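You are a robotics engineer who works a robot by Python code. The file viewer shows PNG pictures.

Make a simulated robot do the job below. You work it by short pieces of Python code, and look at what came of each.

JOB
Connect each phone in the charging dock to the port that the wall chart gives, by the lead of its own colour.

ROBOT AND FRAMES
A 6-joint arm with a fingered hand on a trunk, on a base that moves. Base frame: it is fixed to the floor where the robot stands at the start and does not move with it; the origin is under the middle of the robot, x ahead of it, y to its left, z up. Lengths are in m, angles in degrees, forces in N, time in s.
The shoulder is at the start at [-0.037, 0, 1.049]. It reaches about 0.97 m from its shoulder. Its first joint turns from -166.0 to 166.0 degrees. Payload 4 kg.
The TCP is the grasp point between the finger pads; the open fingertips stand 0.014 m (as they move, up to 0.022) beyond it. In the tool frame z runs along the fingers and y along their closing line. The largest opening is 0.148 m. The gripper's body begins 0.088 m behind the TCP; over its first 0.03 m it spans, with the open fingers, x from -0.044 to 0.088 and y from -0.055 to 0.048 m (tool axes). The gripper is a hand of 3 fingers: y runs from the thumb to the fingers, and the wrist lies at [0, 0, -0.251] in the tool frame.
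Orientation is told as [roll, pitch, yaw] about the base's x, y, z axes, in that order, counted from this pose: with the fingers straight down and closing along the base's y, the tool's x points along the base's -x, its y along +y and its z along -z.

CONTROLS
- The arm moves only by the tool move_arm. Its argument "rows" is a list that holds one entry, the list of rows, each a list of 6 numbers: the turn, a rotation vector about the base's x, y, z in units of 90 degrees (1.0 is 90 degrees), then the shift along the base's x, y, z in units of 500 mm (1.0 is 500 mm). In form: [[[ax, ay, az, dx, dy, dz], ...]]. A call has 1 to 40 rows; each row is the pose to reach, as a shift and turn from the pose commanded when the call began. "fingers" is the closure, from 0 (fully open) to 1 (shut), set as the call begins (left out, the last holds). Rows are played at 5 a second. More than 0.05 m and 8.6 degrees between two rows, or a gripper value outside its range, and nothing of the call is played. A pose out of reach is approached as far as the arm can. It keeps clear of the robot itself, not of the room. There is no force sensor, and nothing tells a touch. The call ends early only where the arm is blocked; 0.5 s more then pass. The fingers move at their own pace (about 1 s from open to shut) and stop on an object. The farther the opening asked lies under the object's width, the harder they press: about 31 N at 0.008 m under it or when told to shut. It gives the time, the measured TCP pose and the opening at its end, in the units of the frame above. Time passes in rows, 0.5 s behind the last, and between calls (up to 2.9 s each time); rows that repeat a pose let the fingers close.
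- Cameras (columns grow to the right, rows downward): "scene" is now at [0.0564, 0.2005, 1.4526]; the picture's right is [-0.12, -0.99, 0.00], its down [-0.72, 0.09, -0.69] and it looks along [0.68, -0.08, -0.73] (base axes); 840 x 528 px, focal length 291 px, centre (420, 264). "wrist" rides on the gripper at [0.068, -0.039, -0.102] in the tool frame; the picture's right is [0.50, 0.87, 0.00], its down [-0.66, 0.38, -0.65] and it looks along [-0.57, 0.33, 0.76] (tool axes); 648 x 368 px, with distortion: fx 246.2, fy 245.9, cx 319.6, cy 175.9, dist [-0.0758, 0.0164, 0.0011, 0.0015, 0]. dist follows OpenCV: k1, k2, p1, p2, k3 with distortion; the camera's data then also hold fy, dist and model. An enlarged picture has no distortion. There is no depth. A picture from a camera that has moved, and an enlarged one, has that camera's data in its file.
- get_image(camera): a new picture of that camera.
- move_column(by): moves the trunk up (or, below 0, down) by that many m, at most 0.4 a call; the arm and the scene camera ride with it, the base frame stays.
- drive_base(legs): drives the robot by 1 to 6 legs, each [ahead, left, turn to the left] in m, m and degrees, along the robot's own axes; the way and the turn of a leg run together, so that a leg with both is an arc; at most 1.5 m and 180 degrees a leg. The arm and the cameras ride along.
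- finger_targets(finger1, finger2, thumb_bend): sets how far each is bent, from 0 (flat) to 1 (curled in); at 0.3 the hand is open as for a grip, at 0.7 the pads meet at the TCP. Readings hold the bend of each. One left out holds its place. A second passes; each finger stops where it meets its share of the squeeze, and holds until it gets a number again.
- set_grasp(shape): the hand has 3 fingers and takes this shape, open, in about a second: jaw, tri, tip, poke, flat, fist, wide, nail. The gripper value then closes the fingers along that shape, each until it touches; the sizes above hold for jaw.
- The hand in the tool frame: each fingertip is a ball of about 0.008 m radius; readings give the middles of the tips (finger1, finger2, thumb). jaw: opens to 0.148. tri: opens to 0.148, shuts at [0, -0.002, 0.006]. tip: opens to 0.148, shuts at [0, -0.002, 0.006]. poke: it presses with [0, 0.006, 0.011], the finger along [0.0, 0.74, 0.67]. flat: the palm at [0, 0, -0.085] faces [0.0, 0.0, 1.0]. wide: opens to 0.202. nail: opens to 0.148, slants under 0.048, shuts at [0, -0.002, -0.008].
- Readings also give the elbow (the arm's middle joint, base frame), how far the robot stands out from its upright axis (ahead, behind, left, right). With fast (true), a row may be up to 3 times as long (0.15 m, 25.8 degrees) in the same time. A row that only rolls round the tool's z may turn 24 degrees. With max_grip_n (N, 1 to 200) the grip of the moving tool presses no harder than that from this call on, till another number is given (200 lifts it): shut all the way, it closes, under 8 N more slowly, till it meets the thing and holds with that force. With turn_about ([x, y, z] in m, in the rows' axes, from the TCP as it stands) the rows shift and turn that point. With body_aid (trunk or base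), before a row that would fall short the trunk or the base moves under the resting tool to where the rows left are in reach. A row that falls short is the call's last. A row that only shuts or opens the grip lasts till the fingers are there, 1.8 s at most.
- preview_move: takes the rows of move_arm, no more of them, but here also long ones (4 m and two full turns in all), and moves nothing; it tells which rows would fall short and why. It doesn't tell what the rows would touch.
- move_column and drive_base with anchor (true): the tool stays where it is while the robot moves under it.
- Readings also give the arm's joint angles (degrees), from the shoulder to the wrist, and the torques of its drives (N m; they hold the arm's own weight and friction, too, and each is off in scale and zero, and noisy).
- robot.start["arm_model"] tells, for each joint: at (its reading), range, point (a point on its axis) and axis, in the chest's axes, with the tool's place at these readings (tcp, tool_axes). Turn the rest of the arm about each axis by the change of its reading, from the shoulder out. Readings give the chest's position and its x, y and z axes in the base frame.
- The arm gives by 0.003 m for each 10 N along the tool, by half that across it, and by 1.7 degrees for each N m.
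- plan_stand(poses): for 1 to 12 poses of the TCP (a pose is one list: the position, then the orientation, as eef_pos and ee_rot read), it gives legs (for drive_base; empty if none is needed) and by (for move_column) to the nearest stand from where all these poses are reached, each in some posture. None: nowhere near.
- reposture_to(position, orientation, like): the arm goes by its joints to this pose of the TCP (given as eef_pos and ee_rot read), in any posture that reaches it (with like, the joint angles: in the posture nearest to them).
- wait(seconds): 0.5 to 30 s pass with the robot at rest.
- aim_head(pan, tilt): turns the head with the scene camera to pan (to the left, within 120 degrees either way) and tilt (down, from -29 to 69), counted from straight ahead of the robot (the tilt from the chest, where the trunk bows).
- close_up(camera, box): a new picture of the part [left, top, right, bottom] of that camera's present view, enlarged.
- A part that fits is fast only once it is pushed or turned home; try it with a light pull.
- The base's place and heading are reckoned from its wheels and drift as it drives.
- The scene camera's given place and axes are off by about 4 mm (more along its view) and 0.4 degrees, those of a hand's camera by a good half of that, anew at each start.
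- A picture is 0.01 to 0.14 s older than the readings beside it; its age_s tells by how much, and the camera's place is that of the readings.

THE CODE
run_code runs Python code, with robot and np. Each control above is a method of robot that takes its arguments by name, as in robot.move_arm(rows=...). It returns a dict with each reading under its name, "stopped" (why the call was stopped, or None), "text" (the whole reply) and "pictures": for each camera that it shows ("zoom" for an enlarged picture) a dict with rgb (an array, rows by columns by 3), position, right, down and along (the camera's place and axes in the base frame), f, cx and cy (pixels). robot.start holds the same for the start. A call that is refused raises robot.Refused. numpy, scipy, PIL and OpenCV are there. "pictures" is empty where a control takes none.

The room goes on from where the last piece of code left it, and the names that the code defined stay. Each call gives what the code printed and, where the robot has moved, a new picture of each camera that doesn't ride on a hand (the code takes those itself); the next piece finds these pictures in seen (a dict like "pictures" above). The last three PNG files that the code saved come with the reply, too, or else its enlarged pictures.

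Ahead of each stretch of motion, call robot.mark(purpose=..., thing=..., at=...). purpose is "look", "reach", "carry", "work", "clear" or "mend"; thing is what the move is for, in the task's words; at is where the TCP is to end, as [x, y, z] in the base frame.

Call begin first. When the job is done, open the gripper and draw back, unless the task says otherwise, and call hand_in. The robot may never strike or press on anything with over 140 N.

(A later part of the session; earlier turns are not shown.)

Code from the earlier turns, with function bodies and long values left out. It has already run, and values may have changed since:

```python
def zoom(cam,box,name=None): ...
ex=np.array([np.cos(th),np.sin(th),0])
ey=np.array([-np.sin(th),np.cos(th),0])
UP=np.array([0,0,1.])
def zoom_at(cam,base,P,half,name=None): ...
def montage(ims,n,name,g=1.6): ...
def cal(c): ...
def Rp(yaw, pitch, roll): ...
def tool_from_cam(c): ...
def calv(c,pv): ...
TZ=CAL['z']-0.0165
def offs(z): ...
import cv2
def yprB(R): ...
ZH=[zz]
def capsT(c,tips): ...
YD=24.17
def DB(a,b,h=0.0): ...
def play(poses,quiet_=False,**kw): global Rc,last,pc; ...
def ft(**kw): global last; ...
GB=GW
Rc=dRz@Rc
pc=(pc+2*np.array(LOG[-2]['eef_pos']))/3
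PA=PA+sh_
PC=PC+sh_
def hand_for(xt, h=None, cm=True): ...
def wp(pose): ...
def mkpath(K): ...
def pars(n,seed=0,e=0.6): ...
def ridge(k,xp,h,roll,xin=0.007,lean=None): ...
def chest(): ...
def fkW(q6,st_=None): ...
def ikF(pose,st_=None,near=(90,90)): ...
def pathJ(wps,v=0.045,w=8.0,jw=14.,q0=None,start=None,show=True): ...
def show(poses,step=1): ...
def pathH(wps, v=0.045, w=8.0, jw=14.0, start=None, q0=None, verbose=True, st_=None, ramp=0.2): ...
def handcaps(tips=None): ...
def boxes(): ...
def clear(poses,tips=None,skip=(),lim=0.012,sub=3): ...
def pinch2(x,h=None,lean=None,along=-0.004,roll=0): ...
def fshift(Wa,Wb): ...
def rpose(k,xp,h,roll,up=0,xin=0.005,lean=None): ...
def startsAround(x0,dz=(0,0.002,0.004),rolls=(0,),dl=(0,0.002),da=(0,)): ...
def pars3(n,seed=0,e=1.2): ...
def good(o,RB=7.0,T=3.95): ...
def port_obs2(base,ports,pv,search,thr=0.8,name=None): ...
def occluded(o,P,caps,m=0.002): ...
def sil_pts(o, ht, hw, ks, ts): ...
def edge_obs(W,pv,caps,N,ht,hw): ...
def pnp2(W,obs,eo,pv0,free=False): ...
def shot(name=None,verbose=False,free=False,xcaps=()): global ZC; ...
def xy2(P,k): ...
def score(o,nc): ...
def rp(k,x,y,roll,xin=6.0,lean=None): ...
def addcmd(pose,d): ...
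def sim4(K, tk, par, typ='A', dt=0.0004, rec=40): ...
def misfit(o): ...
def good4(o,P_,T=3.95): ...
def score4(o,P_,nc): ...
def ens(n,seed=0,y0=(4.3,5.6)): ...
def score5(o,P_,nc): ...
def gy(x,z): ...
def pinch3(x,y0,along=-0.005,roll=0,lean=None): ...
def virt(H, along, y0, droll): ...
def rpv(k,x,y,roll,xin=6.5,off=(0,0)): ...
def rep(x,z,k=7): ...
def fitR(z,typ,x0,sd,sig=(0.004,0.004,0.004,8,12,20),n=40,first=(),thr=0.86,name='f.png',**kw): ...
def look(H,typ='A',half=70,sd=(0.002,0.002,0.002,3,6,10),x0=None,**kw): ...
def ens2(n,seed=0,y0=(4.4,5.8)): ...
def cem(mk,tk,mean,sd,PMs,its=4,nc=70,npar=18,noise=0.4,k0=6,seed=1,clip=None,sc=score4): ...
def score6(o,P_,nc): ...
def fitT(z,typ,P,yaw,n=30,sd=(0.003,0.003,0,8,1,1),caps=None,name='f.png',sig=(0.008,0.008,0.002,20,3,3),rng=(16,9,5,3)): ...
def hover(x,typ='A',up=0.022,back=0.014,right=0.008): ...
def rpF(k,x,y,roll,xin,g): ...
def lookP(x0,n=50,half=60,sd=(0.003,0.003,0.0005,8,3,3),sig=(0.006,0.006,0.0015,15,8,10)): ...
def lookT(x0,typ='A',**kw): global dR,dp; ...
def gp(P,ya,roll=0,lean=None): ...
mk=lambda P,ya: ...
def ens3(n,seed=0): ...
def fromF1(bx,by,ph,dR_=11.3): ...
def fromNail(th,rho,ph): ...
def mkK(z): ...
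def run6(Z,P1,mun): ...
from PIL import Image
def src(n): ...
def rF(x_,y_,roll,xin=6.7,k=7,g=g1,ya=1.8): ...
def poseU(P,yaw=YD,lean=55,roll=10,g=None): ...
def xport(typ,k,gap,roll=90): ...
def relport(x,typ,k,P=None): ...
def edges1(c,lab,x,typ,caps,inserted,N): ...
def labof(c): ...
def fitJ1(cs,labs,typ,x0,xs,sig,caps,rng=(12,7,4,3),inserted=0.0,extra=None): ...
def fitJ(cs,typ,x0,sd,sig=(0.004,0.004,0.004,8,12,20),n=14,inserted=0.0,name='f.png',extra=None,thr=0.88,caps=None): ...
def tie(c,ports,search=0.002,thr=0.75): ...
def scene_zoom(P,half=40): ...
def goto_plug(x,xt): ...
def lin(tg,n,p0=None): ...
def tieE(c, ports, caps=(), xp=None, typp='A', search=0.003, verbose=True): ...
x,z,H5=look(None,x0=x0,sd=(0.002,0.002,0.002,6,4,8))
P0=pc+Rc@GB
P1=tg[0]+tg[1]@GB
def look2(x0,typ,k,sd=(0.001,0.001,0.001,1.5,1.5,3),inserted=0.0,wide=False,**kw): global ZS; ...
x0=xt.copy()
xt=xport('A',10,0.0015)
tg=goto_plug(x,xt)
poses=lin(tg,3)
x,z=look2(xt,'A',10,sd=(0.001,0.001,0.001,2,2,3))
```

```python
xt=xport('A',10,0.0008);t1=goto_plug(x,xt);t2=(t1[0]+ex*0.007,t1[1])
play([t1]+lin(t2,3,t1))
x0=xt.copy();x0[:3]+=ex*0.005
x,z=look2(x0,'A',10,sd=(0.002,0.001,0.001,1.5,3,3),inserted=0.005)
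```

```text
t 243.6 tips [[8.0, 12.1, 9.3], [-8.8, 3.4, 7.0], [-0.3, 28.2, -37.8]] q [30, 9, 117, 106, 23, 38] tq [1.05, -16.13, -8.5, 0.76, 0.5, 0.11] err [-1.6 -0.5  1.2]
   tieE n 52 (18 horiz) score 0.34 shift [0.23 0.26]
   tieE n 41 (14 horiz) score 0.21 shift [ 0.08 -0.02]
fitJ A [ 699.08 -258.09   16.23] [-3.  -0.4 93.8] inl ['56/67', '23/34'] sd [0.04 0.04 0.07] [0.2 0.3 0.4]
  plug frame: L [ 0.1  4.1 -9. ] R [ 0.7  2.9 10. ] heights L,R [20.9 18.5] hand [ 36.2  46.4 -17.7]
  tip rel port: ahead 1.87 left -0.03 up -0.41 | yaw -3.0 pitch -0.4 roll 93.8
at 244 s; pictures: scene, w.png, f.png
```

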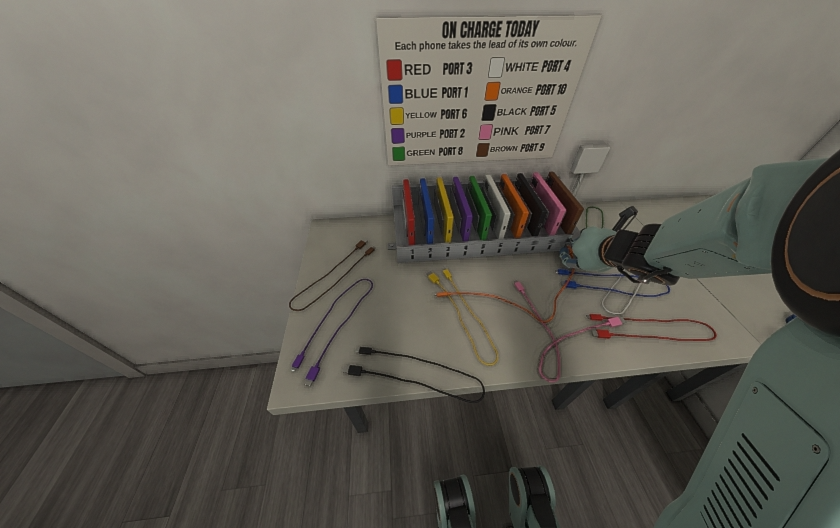

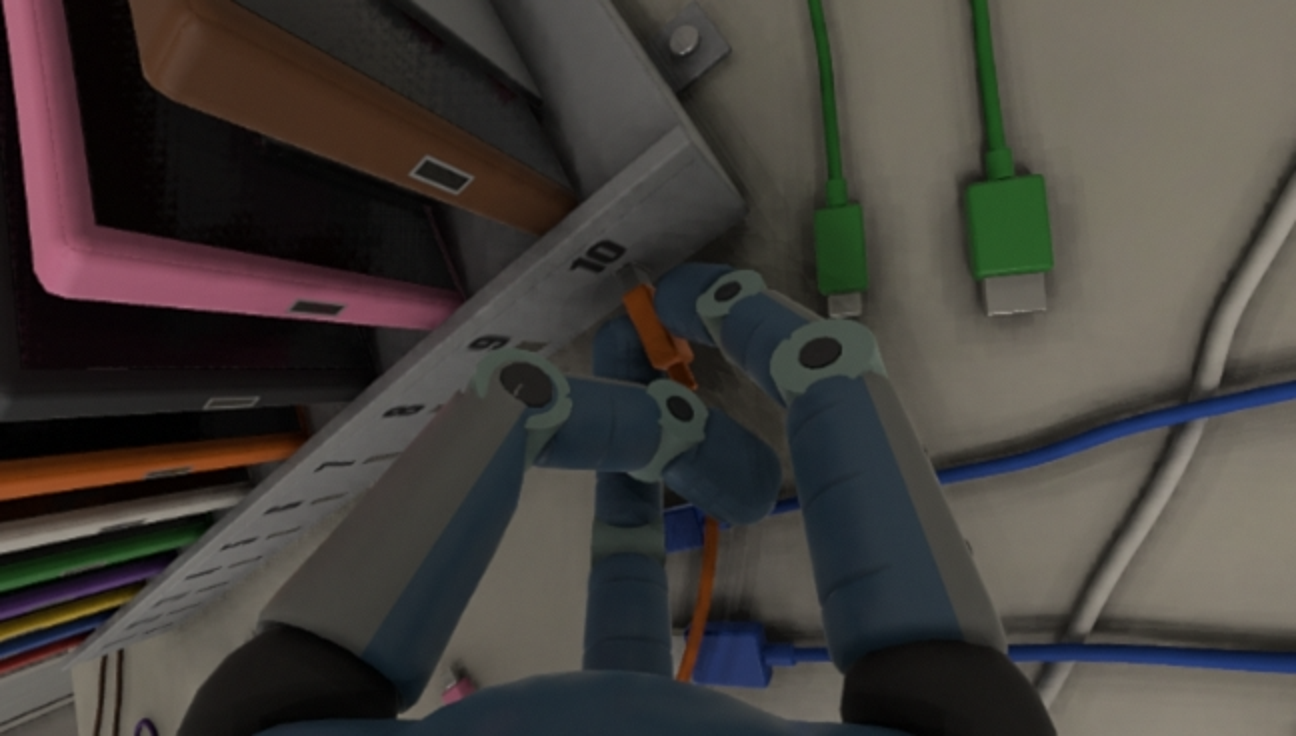

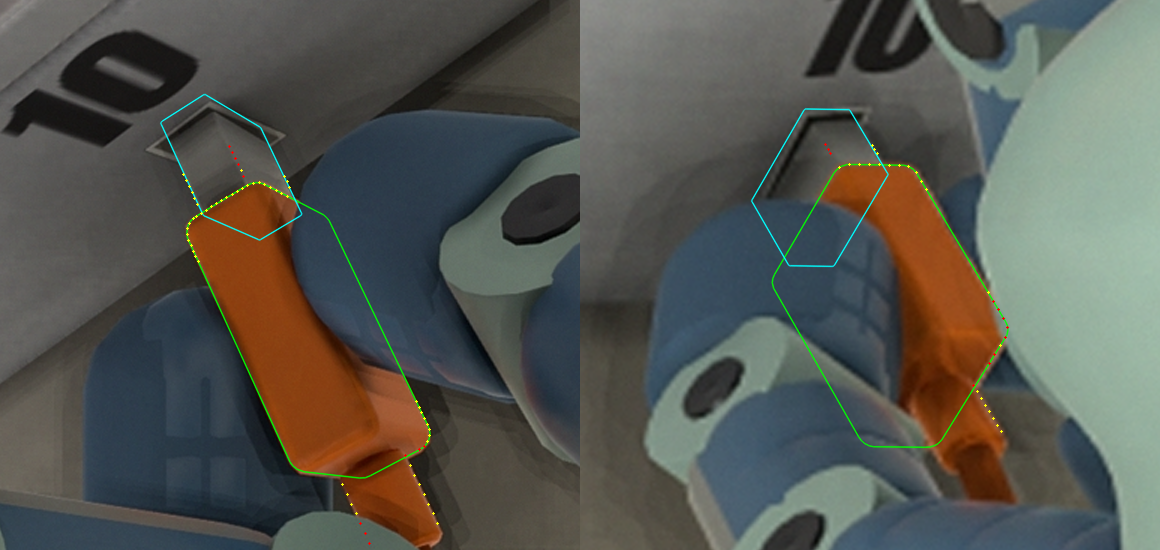

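```python
Wp=robot.get_image(camera='wrist')['pictures']['wrist'];S=robot.get_image(camera='scene')['pictures']['scene']
def zb(cam,u,v,h): return zoom(cam,[u-h,v-h*0.6,u+h,v+h*0.6])['rgb']
def crop(im,f=0.45):
    H,W_=im.shape[:2];return cv2.resize(im[int(H/2*(1-f*1.4)):int(H/2*(1+f*1.4)),int(W_/2*(1-f)):int(W_/2*(1+f))],(600,480),interpolation=cv2.INTER_CUBIC)
ims=[crop(zb('wrist',506,140,54),0.5),crop(zb('wrist',422,145,54),0.4),crop(zb('wrist',220,87,54),0.4)]
ims+=[crop(zoom_at('scene',cal(S),P,70)['rgb'],0.13) for P in(DB(0.672-0.012,-0.357+0.005,0.004),DB(0.47-0.012,0.305,0.004),PA[4])]
montage(ims,3,'a.png',2.4)
```

```text
at 244 s; pictures: a.png
```

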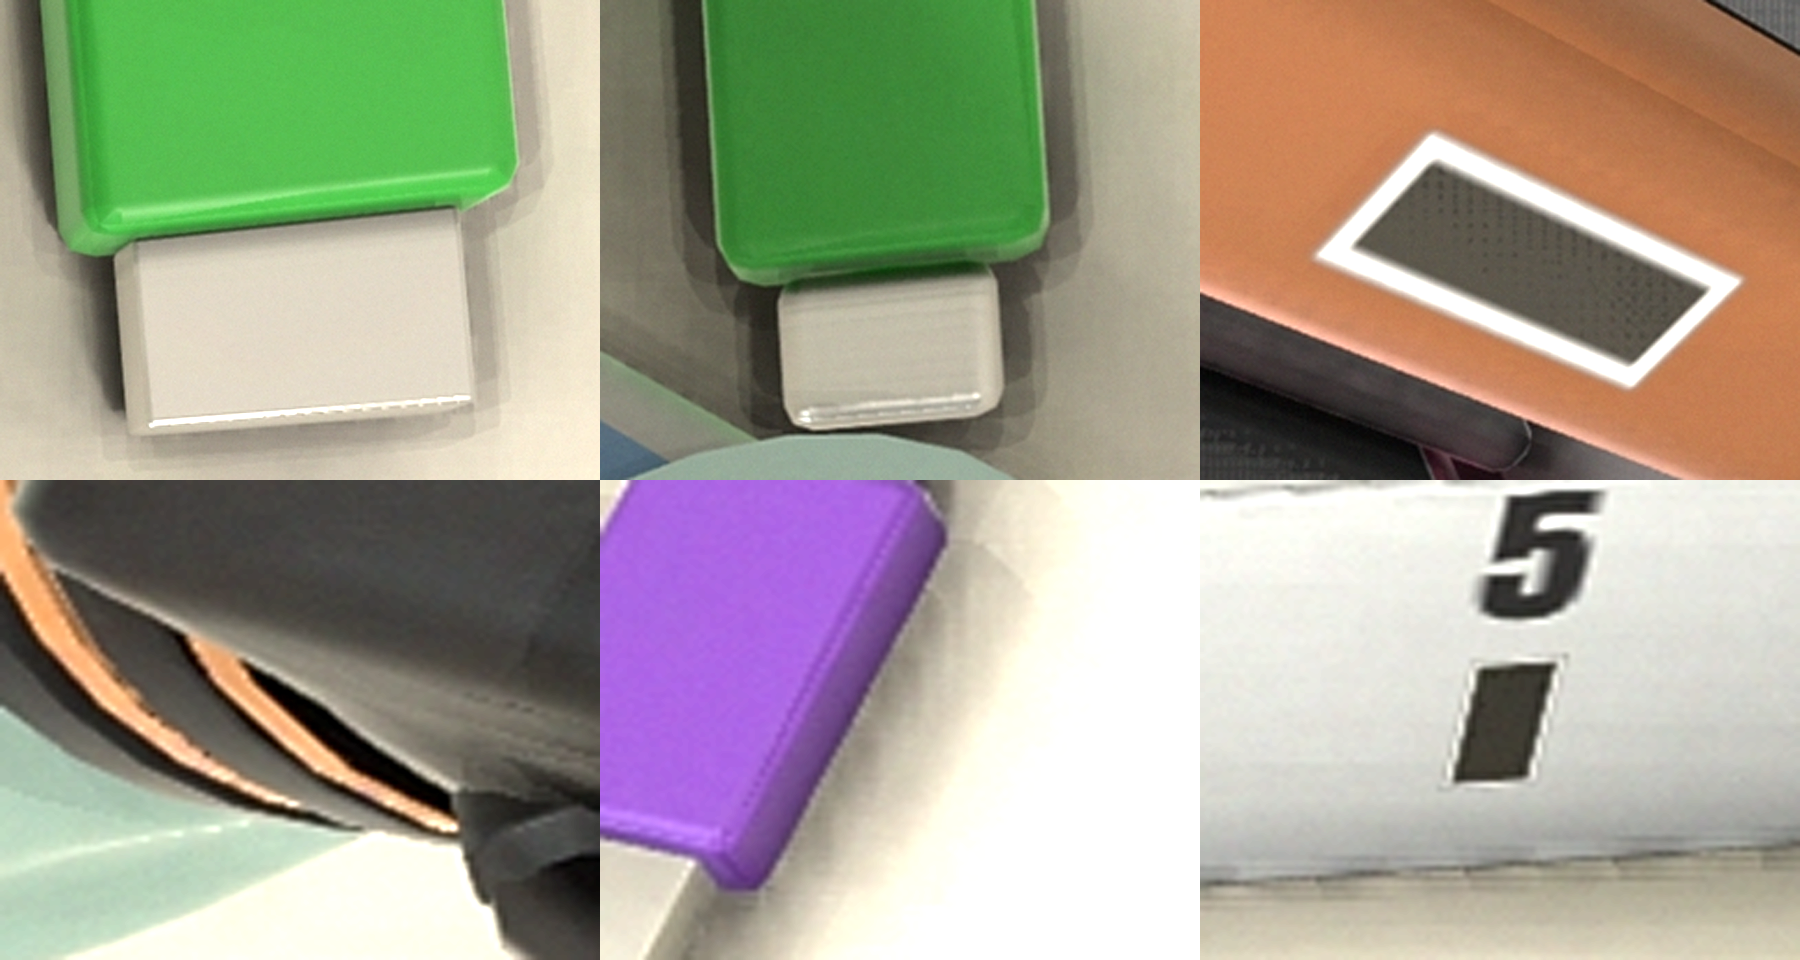

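```python
tipP=x[:3]+Rp(*x[3:6])@np.array([0.02035,0,0])
xt=np.r_[tipP-ex*0.02035+UP*0.0004,YD,0,89];t1=goto_plug(x,xt);t2=(t1[0]+ex*0.005,t1[1])
play(lin(t1,2)+lin(t2,2,t1))
x0=xport('A',10,-0.004)
x,z=look2(x0,'A',10,sd=(0.002,0.001,0.001,1.5,3,3),inserted=0.005)
```

```text
t 244.6 tips [[5.9, 13.7, 8.0], [-9.0, 3.2, 6.8], [-0.3, 28.2, -37.8]] q [29, 9, 117, 108, 22, 30] tq [0.51, -15.37, -8.91, 0.8, 0.64, 0.18] err [-2.7 -0.2  1.1]
   tieE n 46 (18 horiz) score 0.36 shift [0.17 0.18]
   tieE n 36 (11 horiz) score 0.19 shift [-0.2   0.02]
fitJ A [ 699.65 -258.53   15.43] [-2.4  3.1 87.5] inl ['32/55', '17/26'] sd [0.07 0.05 0.1 ] [0.4 0.5 1.1]
  plug frame: L [ 2.7  6.4 -8.7] R [1.5 3.7 9.4] heights L,R [21.6 19.6] hand [ 39.6  45.3 -22.4]
  tip rel port: ahead 2.42 left -0.27 up 0.04 | yaw -2.4 pitch 3.1 roll 87.5
at 245 s; pictures: scene, w.png, f.png
```

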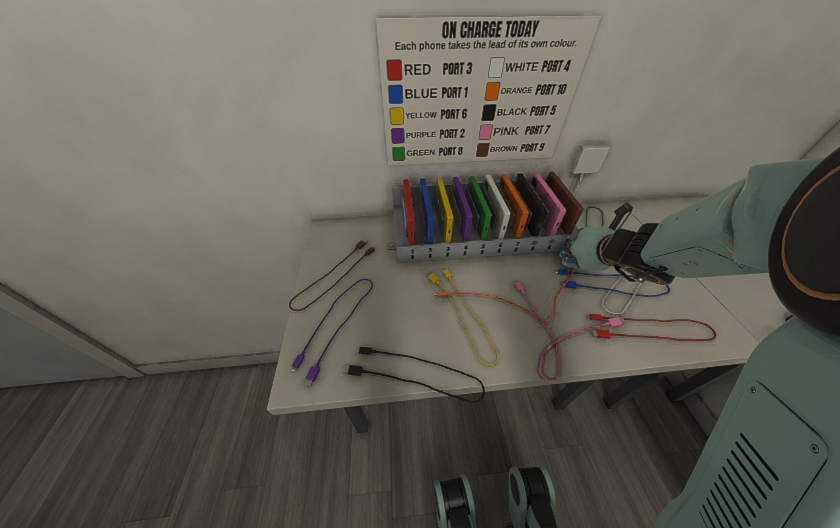

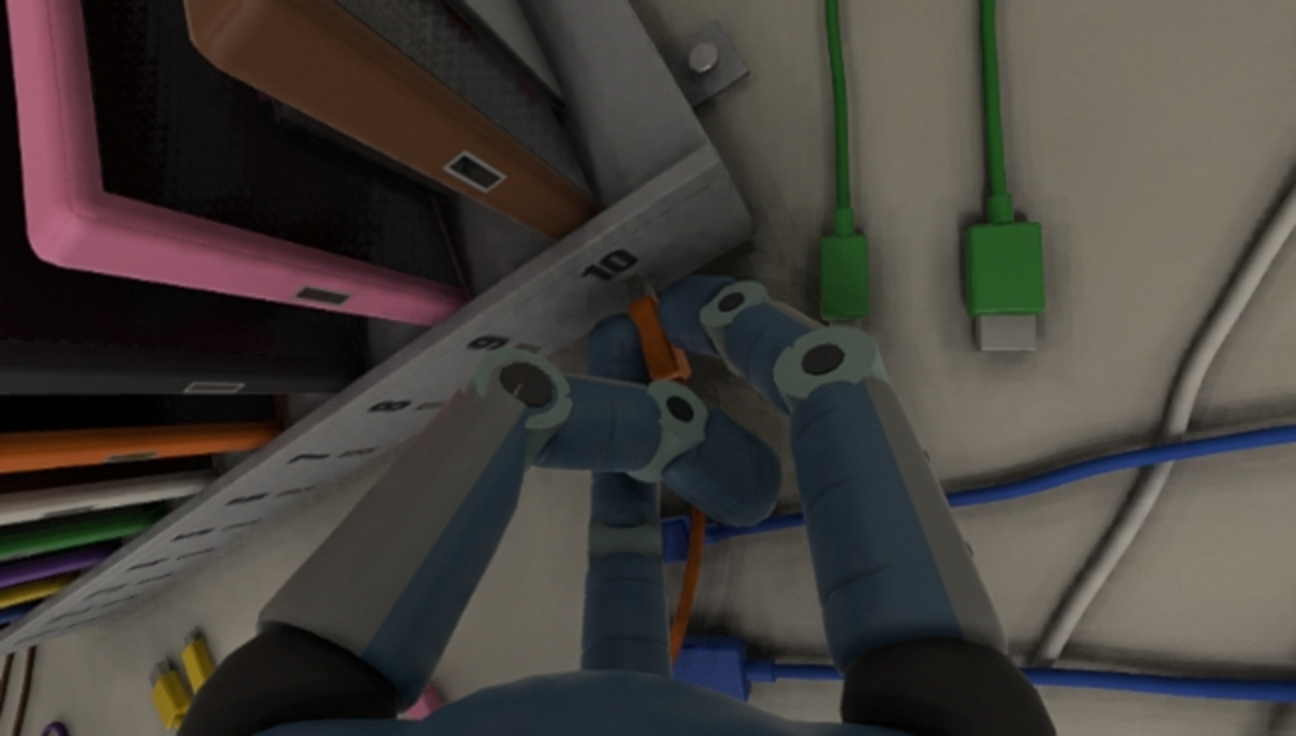

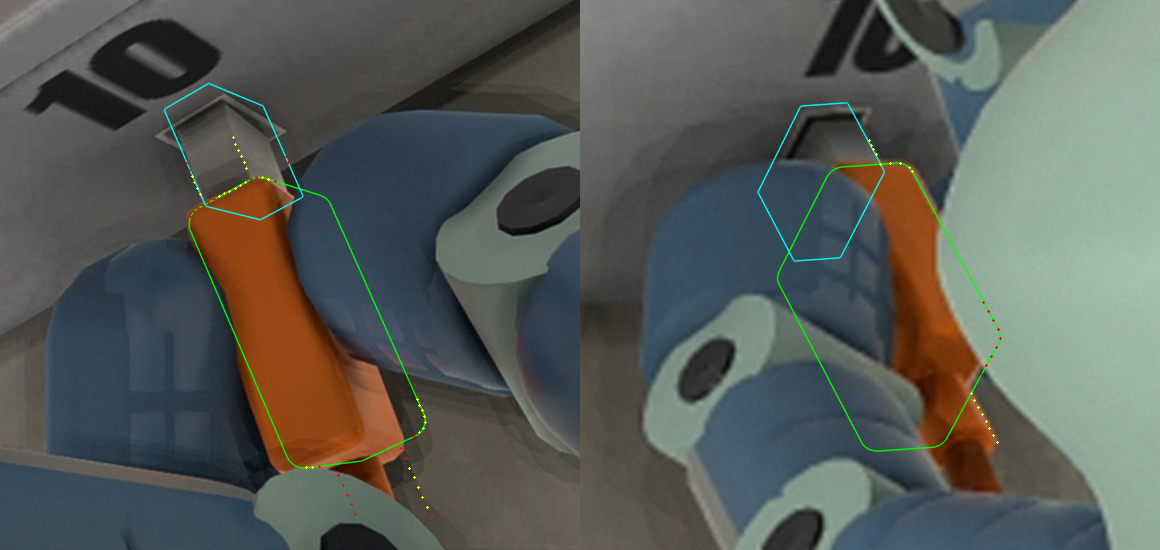

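```python
x0=xport('A',10,-0.002);x0[3]=YD-6;x0[:3]+=ey*0.002
x,z=look2(x0,'A',10,sd=(0.001,0.001,0.001,2.5,3,4),inserted=0.003,wide=True,n=25)
```

```text
tieE n 46 (18 horiz) score 0.37 shift [0.17 0.18]
   tieE n 36 (11 horiz) score 0.19 shift [-0.17  0.08]
fit A [0.7437 0.0522 0.8131] [21.7 -7.5 92.8] inl 77/101 sc 40 sd [0.12 0.19 0.52] [0.2 0.7 0.4] | others []
  plug frame: L [ 0.8  7.7 -7.7] R [ 0.1  6.5 10.5] dist 18.3 | heights L,R,plug [21.8 19.8 13.9] hand [ 39.6  45.3 -22.4]
fitJ A [ 699.2  -257.53   16.41] [-4.4 -0.9 93.5] inl ['46/63', '21/34'] sd [0.05 0.04 0.09] [0.2 0.4 0.4]
  plug frame: L [ 2.5  4.6 -8.4] R [2.2 3.7 9.9] heights L,R [21.5 19.4] hand [ 39.6  45.3 -22.4]
  tip rel port: ahead 1.95 left 0.00 up -0.41 | yaw -4.4 pitch -0.9 roll 93.5
at 245 s; pictures: w.png, f.png
```

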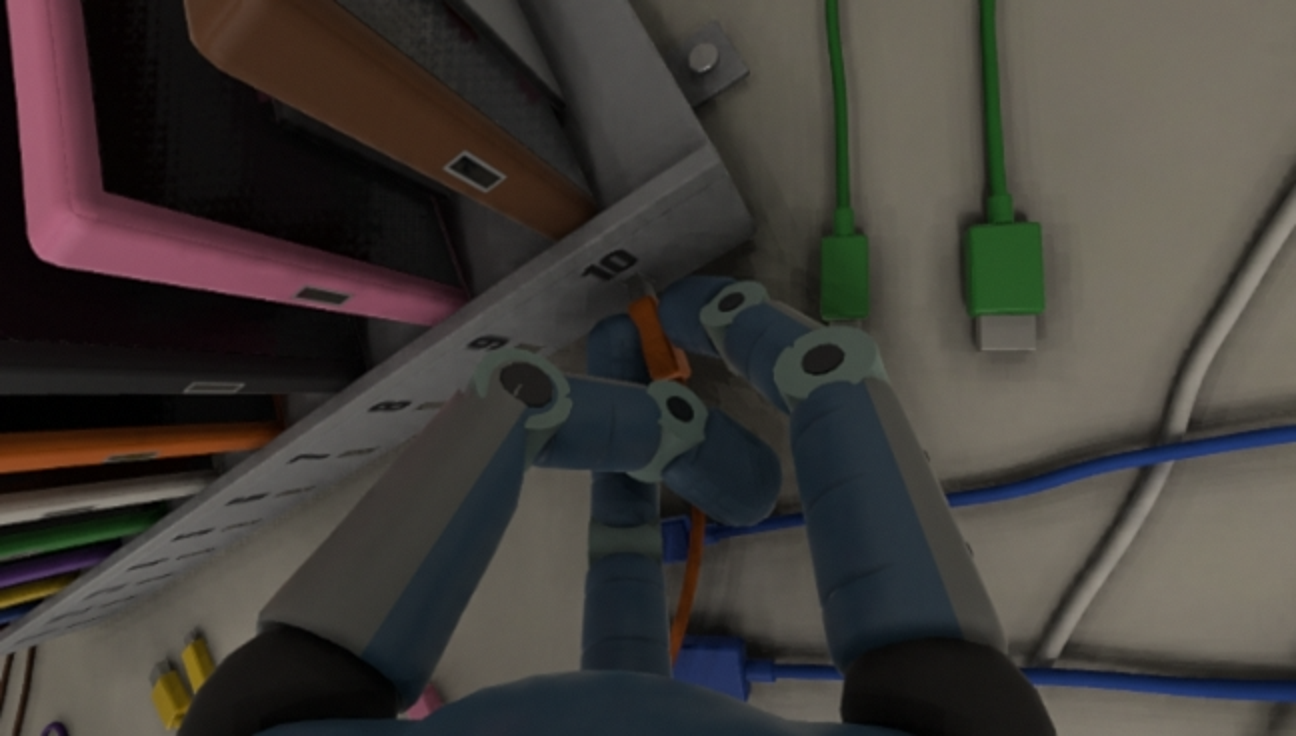

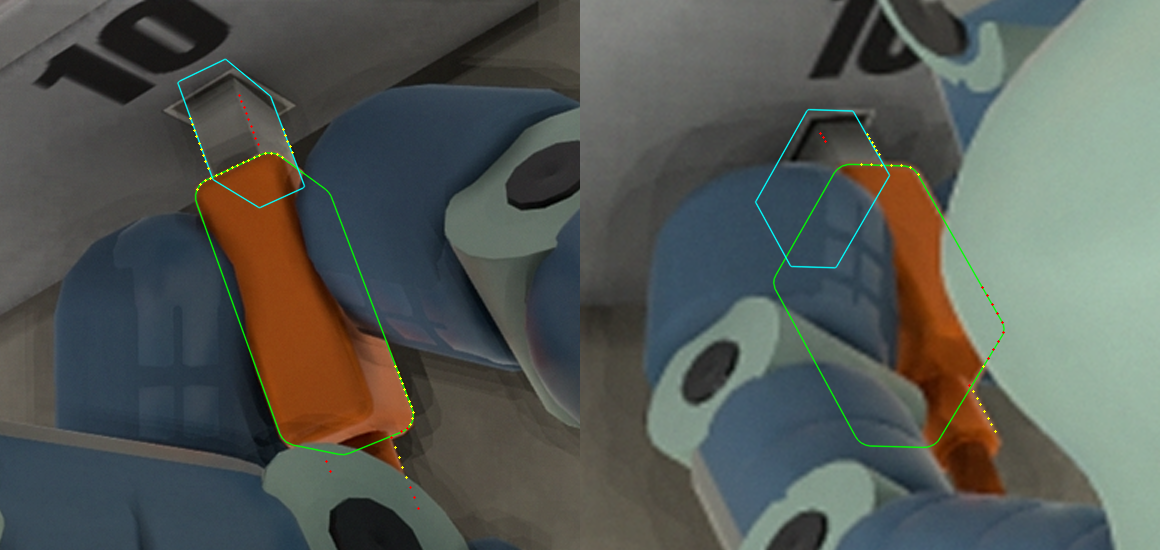

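```python
t1=(pc-ey*0.003-UP*0.001+ex*0.001,Rc);t2=(t1[0]+ex*0.006-ey*0.001,Rc)
play([t1]+lin(t2,2,t1))
x0=xport('A',10,-0.004)
x,z=look2(x0,'A',10,sd=(0.0025,0.001,0.001,2.5,3,3),inserted=0.004,n=25)
```

```text
t 245.6 tips [[1.5, 16.1, 6.5], [-10.2, 1.3, 6.0], [0.1, 28.6, -38.9]] q [29, 10, 116, 106, 22, 32] tq [1.52, -14.24, -10.26, 1.06, 0.66, 0.21] err [-3.9 -0.9  2.2]
   tieE n 37 (13 horiz) score 0.39 shift [0.14 0.29]
   tieE n 19 (6 horiz) score 0.14 shift [-0.21  0.21]
fitJ A [ 699.58 -258.53   15.36] [-3.6  3.7 85.5] inl ['23/29', '14/16'] sd [0.11 0.08 0.18] [0.5 1.1 1.1]
  plug frame: L [ 8.8  6.8 -7.8] R [3.9 0.1 9.2] heights L,R [22.  16.4] hand [ 39.8  45.2 -22.3]
  tip rel port: ahead 2.31 left -0.69 up 0.18 | yaw -3.6 pitch 3.7 roll 85.5
at 246 s; pictures: scene, w.png, f.png
```

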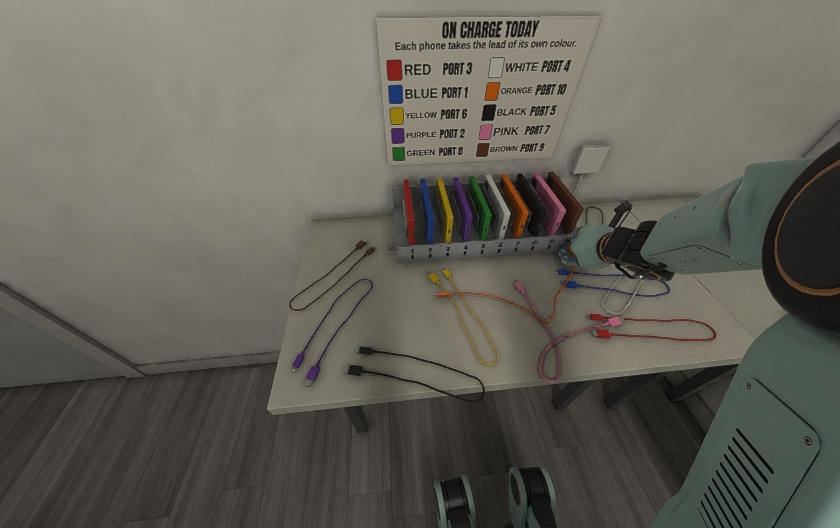

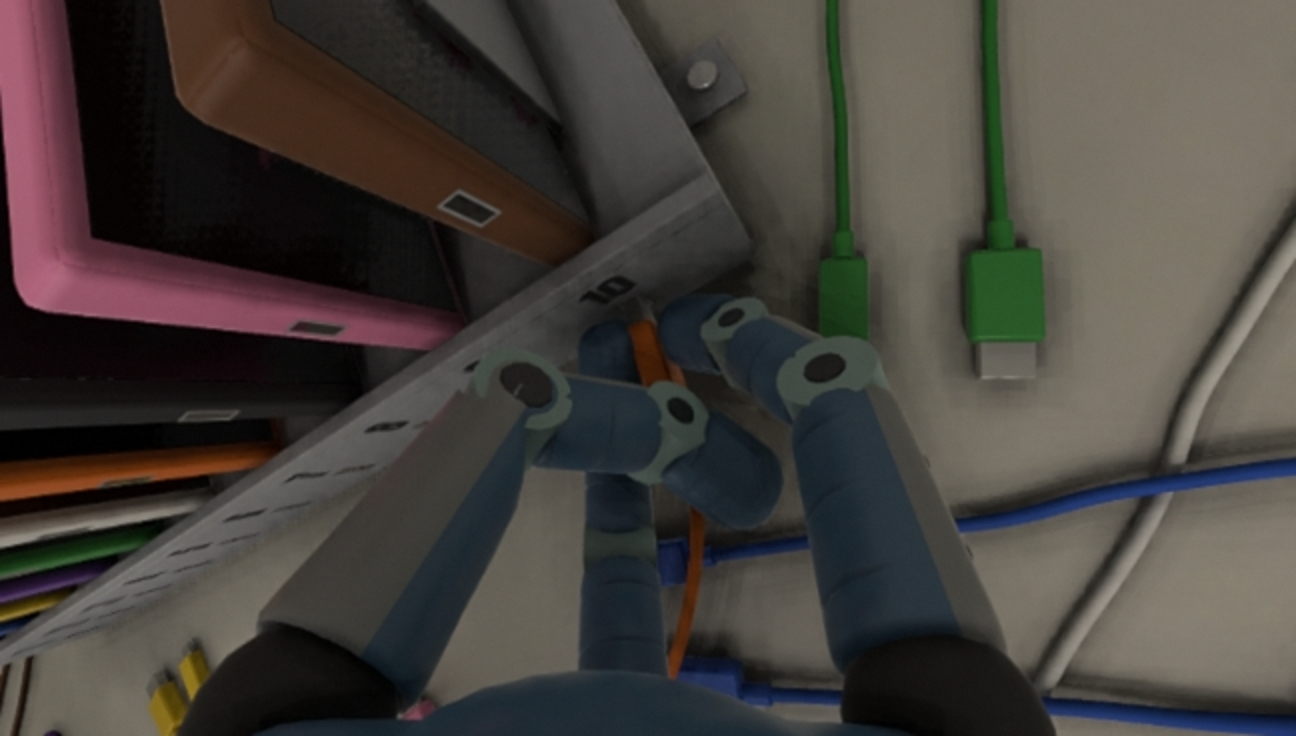

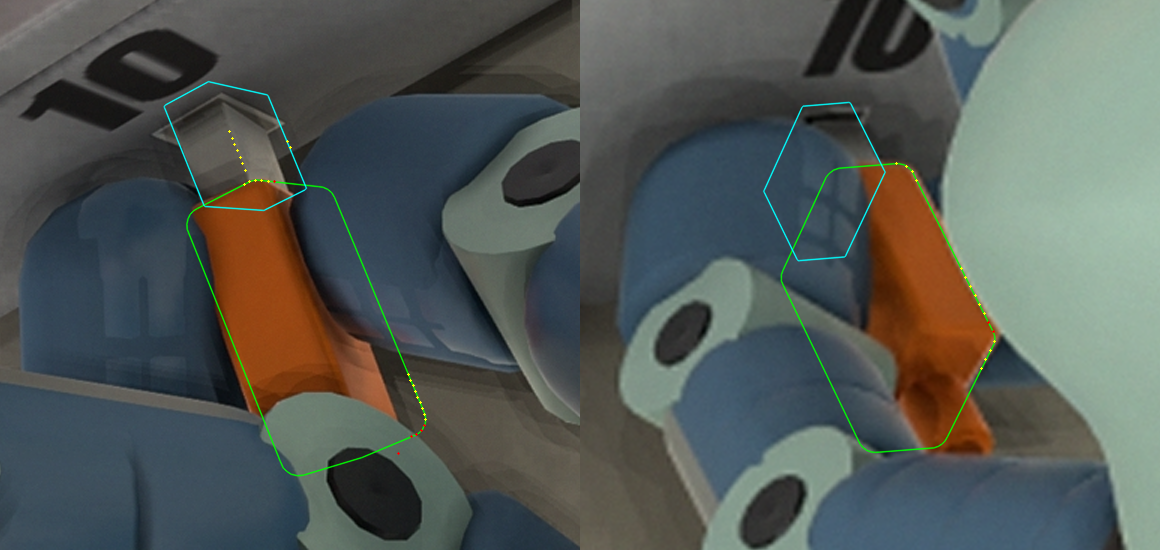

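```python
def thumbK(b):
    s=(b-0.7)/0.3;a=np.radians(np.array([-9.1,30.4,47.])*(1-s)+np.array([8.4,79.6,99.])*s);L_=[55.,33.,22.7];p=np.array([0,-0.0345,-0.095]);out=[p]
    for l,t in zip(L_,a): p=p+np.array([0,np.sin(t),np.cos(t)])*l/1e3;out.append(p)
    return np.array(out)
print(np.round(thumbK(1.0)*1e3,1),np.round(thumbK(0.7)*1e3,1))
xs=xport('A',10,-0.00195,93.5);xs[3]=YD-3;xs[:3]+=ey*0.001
x1=fitJ([z,ZS],'A',xs,(0.0003,0.0005,0.0005,1.5,1.5,1),sig=(0.0006,0.001,0.001,3,3,2),inserted=0.003);relport(x1,'A',10)
tp,tR=tool_from_cam(z);Rl=Rp(x1[3],x1[4],0)
for b in(1.0,0.95,0.92,0.9,0.88,0.86,0.84,0.82,0.8):
    K=thumbK(b);print(b,'tip',np.round(Rl.T@(tp+tR@K[3]-x1[:3])*1e3,1),'joint',np.round(Rl.T@(tp+tR@K[2]-x1[:3])*1e3,1))
```

```text
[[  0.  -34.5 -95. ]
 [  0.  -26.5 -40.6]
 [  0.    6.  -34.6]
 [  0.   28.4 -38.2]] [[  0.  -34.5 -95. ]
 [  0.  -43.2 -40.7]
 [  0.  -26.5 -12.2]
 [  0.   -9.9   3.3]]
fitJ A [ 699.45 -257.46   15.97] [-4.7  1.8 93.5] inl ['27/36', '13/18'] sd [0.09 0.06 0.14] [0.3 0.9 0.6]
  plug frame: L [ 8.6  5.3 -7.7] R [ 4.2  1.  10.1] heights L,R [22.  16.4] hand [ 39.8  45.2 -22.3]
  tip rel port: ahead 2.18 left -0.03 up 0.11 | yaw -4.7 pitch 1.8 roll 93.5
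1.0 tip [-36.5 -14.8  22.1] joint [-20.7  -3.6  34. ]
0.95 tip [-28.2 -13.   18.8] joint [-14.8  -1.7  33.2]
0.92 tip [-23.  -11.6  17.3] joint [-11.1  -0.4  33.1]
0.9 tip [-19.5 -10.6  16.5] joint [-8.7  0.6 33.1]
0.88 tip [-15.9  -9.5  15.9] joint [-6.3  1.6 33.2]
0.86 tip [-12.3  -8.3  15.5] joint [-3.8  2.6 33.5]
0.84 tip [-8.6 -7.  15.2] joint [-1.4  3.7 33.9]
0.82 tip [-5.  -5.6 15.1] joint [ 1.   4.9 34.3]
0.8 tip [-1.3 -4.2 15.2] joint [ 3.4  6.  34.9]
at 246 s; pictures: f.png
```

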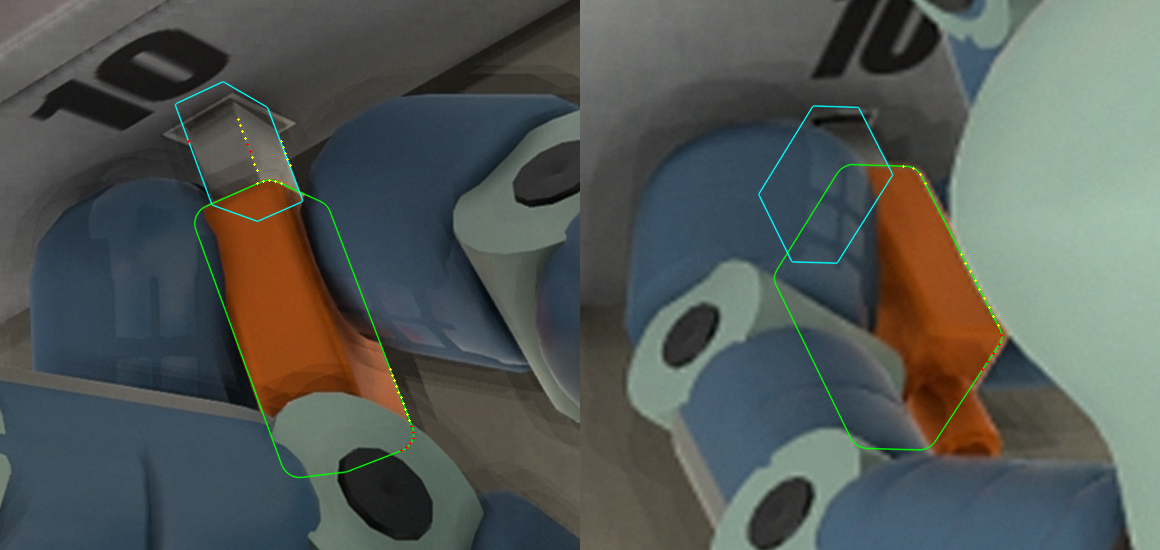

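```python
t1=(pc-ex*0.011+ey*0.003,Rc);t2=(pc-ex*0.026+ey*0.004-UP*0.001,Rc)
robot.mark(purpose='mend',thing='orange lead, dock plug (grip anew, thumb behind it)',at=t2[0].tolist())
play(lin(t1,3)+lin(t2,3,t1))
x0=xport('A',10,0.011);x0[:3]+=ey*0.002
x,z=look2(x0,'A',10,sd=(0.002,0.002,0.002,4,4,5),wide=True,n=20)
```

```text
t 247.2 tips [[2.6, 17.0, 5.7], [-9.2, 0.0, 5.6], [0.4, 28.0, -40.3]] q [30, 8, 120, 111, 24, 27] tq [2.17, -15.28, -6.93, 0.37, 0.36, 0.13] err [-0.8  0.8 -0.5]
   tieE n 72 (24 horiz) score 0.35 shift [0.15 0.18]
   tieE n 13 (6 horiz) score 0.32 shift [-0.06 -0.05]
fit A [0.7249 0.0476 0.8116] [ 6.9 10.1 83.1] inl 42/90 sc -10 sd [0.17 0.32 0.87] [0.4 0.6 0.8] | others []
  plug frame: L [ 6.3  8.7 -6.3] R [ 3.5  0.  12.3] dist 20.7 | heights L,R,plug [21.3 14.5 12.4] hand [ 39.5  45.5 -22.3]
fitJ A [ 682.58 -251.21    9.48] [-24.5  13.8  83.9] inl ['69/106'] sd [0.16 0.24 0.64] [0.3 0.6 0.5]
  plug frame: L [ 6.1 10.8 -4.1] R [ 5.4  1.9 14.6] heights L,R [20.9 14.1] hand [ 39.5  45.5 -22.3]
  tip rel port: ahead -16.98 left -0.31 up -2.15 | yaw -24.5 pitch 13.8 roll 83.9
at 247 s; pictures: scene, w.png, f.png
```

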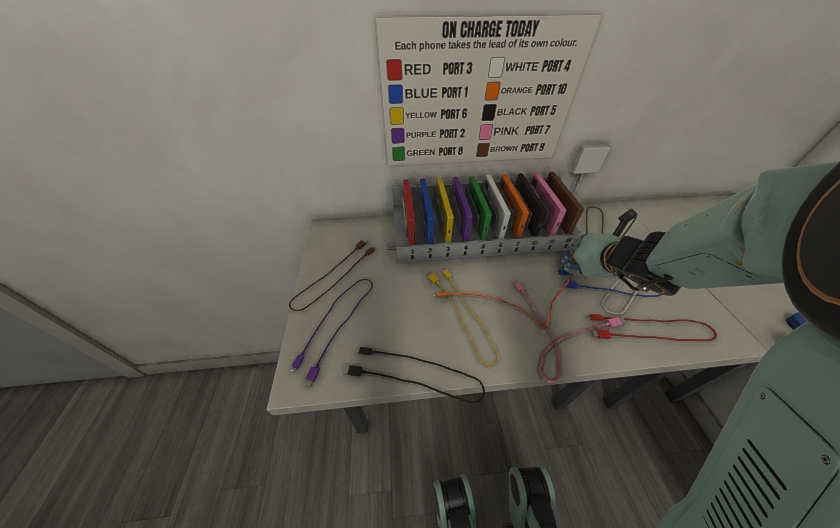

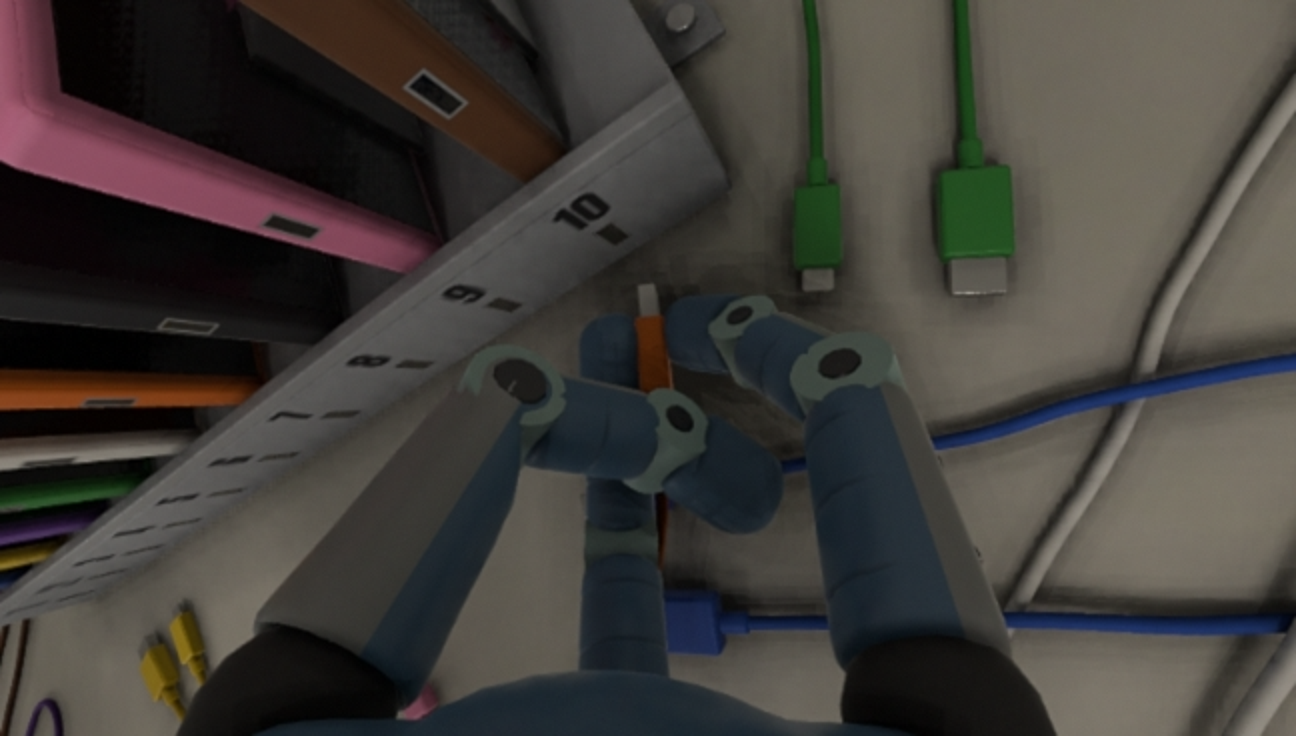

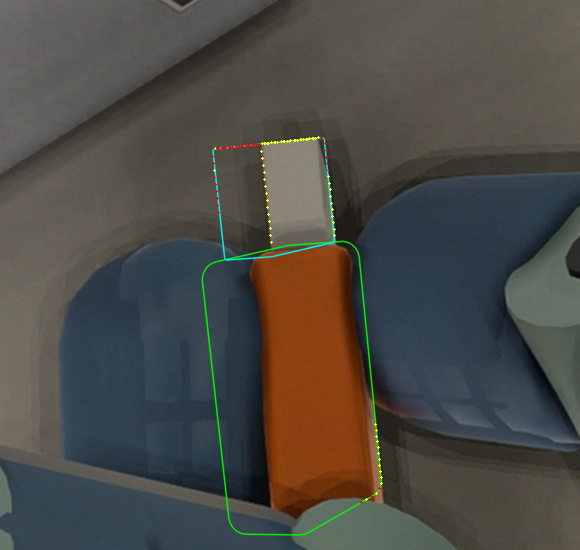

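```python
x0=np.r_[DB(0.683,-0.254,0.014),YD-18,0,108]
x=fitR(z,'A',x0,(0.002,0.002,0.002,5,6,6),sig=(0.003,0.003,0.003,10,12,15),n=60);print(x[3:]-[YD,0,0],x[:3]@ex,x[:3]@ey)
tp,tR=tool_from_cam(z);print([np.round([(tp+tR@t)@ex*1e3,(tp+tR@t)@ey*1e3,((tp+tR@t)[2]-TZ)*1e3],1) for t in np.array(last['fingertips'][:2]+[[0.011,0.0063,0.006],[-0.011,0.0063,0.006]])],last['bend'])
```

```text
fit A [0.7237 0.0465 0.8126] [  5.3  -1.6 105.8] inl 85/90 sc 73 sd [0.39 0.58 1.61] [0.5 1.6 0.3] | others []
  plug frame: L [  5.6   5.5 -10.2] R [ 4.8  4.2 10.4] dist 20.7 | heights L,R,plug [21.3 14.5 13.4] hand [ 39.5  45.5 -22.3]
[-18.8667  -1.6127 105.8413] 0.67934672735693 -0.25382556741364654
[array([ 680.6, -266. ,   14.1]), array([ 687.9, -247.9,   20.9]), array([ 689.4, -268.7,   24.2]), array([ 684. , -249.1,   15.8])] [0.69, 0.7, 1.0]
at 247 s; pictures: f.png
```

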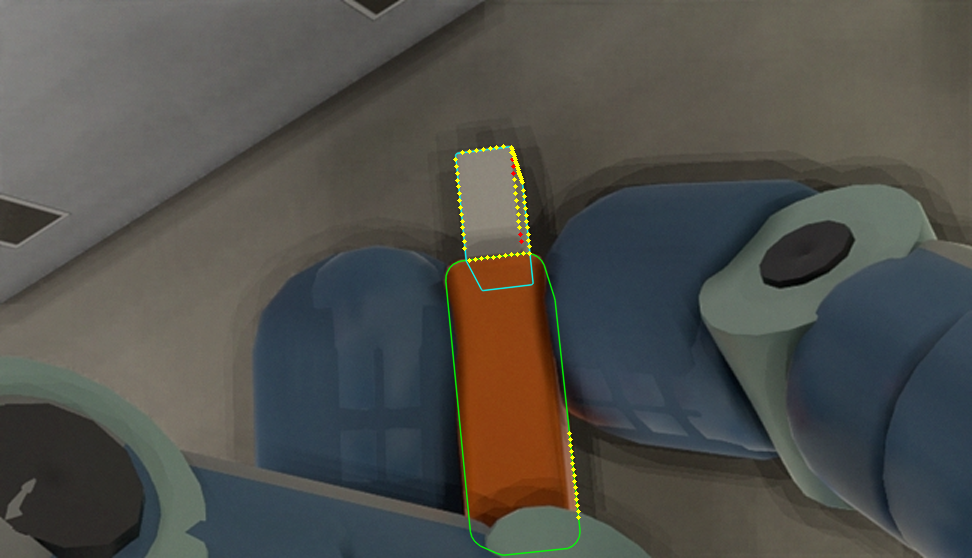

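```python
dp,dR=offs(z)
gM=np.mean(np.array(last['fingertips'][:2]),0)
t1=poseU(DB(0.680,-0.256,0.0155),yaw=YD+6,lean=48,roll=-12,g=gM)
poses=lin(t1,3);clear(poses,lim=0.02)
play(poses,max_grip_n=6)
ft(finger1=0.683,finger2=0.683)
x0=np.r_[DB(0.677,-0.258,0.013),YD+3,0,80]
x,z,H5=look(None,x0=x0,sd=(0.003,0.002,0.002,6,6,8));print(x[3:]-[YD,0,0])
```

```text
clearance {'table': (np.float64(7.7), 'F2m', 0)}
t 248.3 tips [[2.6, 17.0, 5.7], [-8.8, 1.0, 5.1], [0.6, 25.2, -41.1]] q [31, 8, 121, 110, 25, 41] tq [1.9, -15.15, -6.55, 0.4, 0.41, 0.09] err [0.1 0.8 0.9]
t 249.6 bend [0.69, 0.68, 1.0] tips [[9.0, 6.2, 5.4], [-12.8, 2.9, 4.6], [-0.3, 27.1, -43.0]] 
pnp ['A9', 'A10', 'C6', 'C8', 'C9', 'C10'] edges 0 rms [0.03 0.  ] pv [0.9 1.1 0.2] [0.2  0.01 0.06] 
fit A [0.7208 0.0421 0.8114] [19.4  5.  81.6] inl 71/77 sc 61 sd [0.08 0.18 0.31] [0.3 0.6 0.5] | others []
  plug frame: L [  6.4   7.5 -10.1] R [ 9.   5.7 11.7] dist 22.1 | heights L,R,plug [18.8 20.3 12.2] hand [ 30.2  48.2 -11.9]
  in hand [-4.56 14.37  3.9 ] dock xyz [ 674.9 -256.6   12.2]
[-4.8143  5.0365 81.6499]
at 250 s; pictures: scene, f.png, w.png
```

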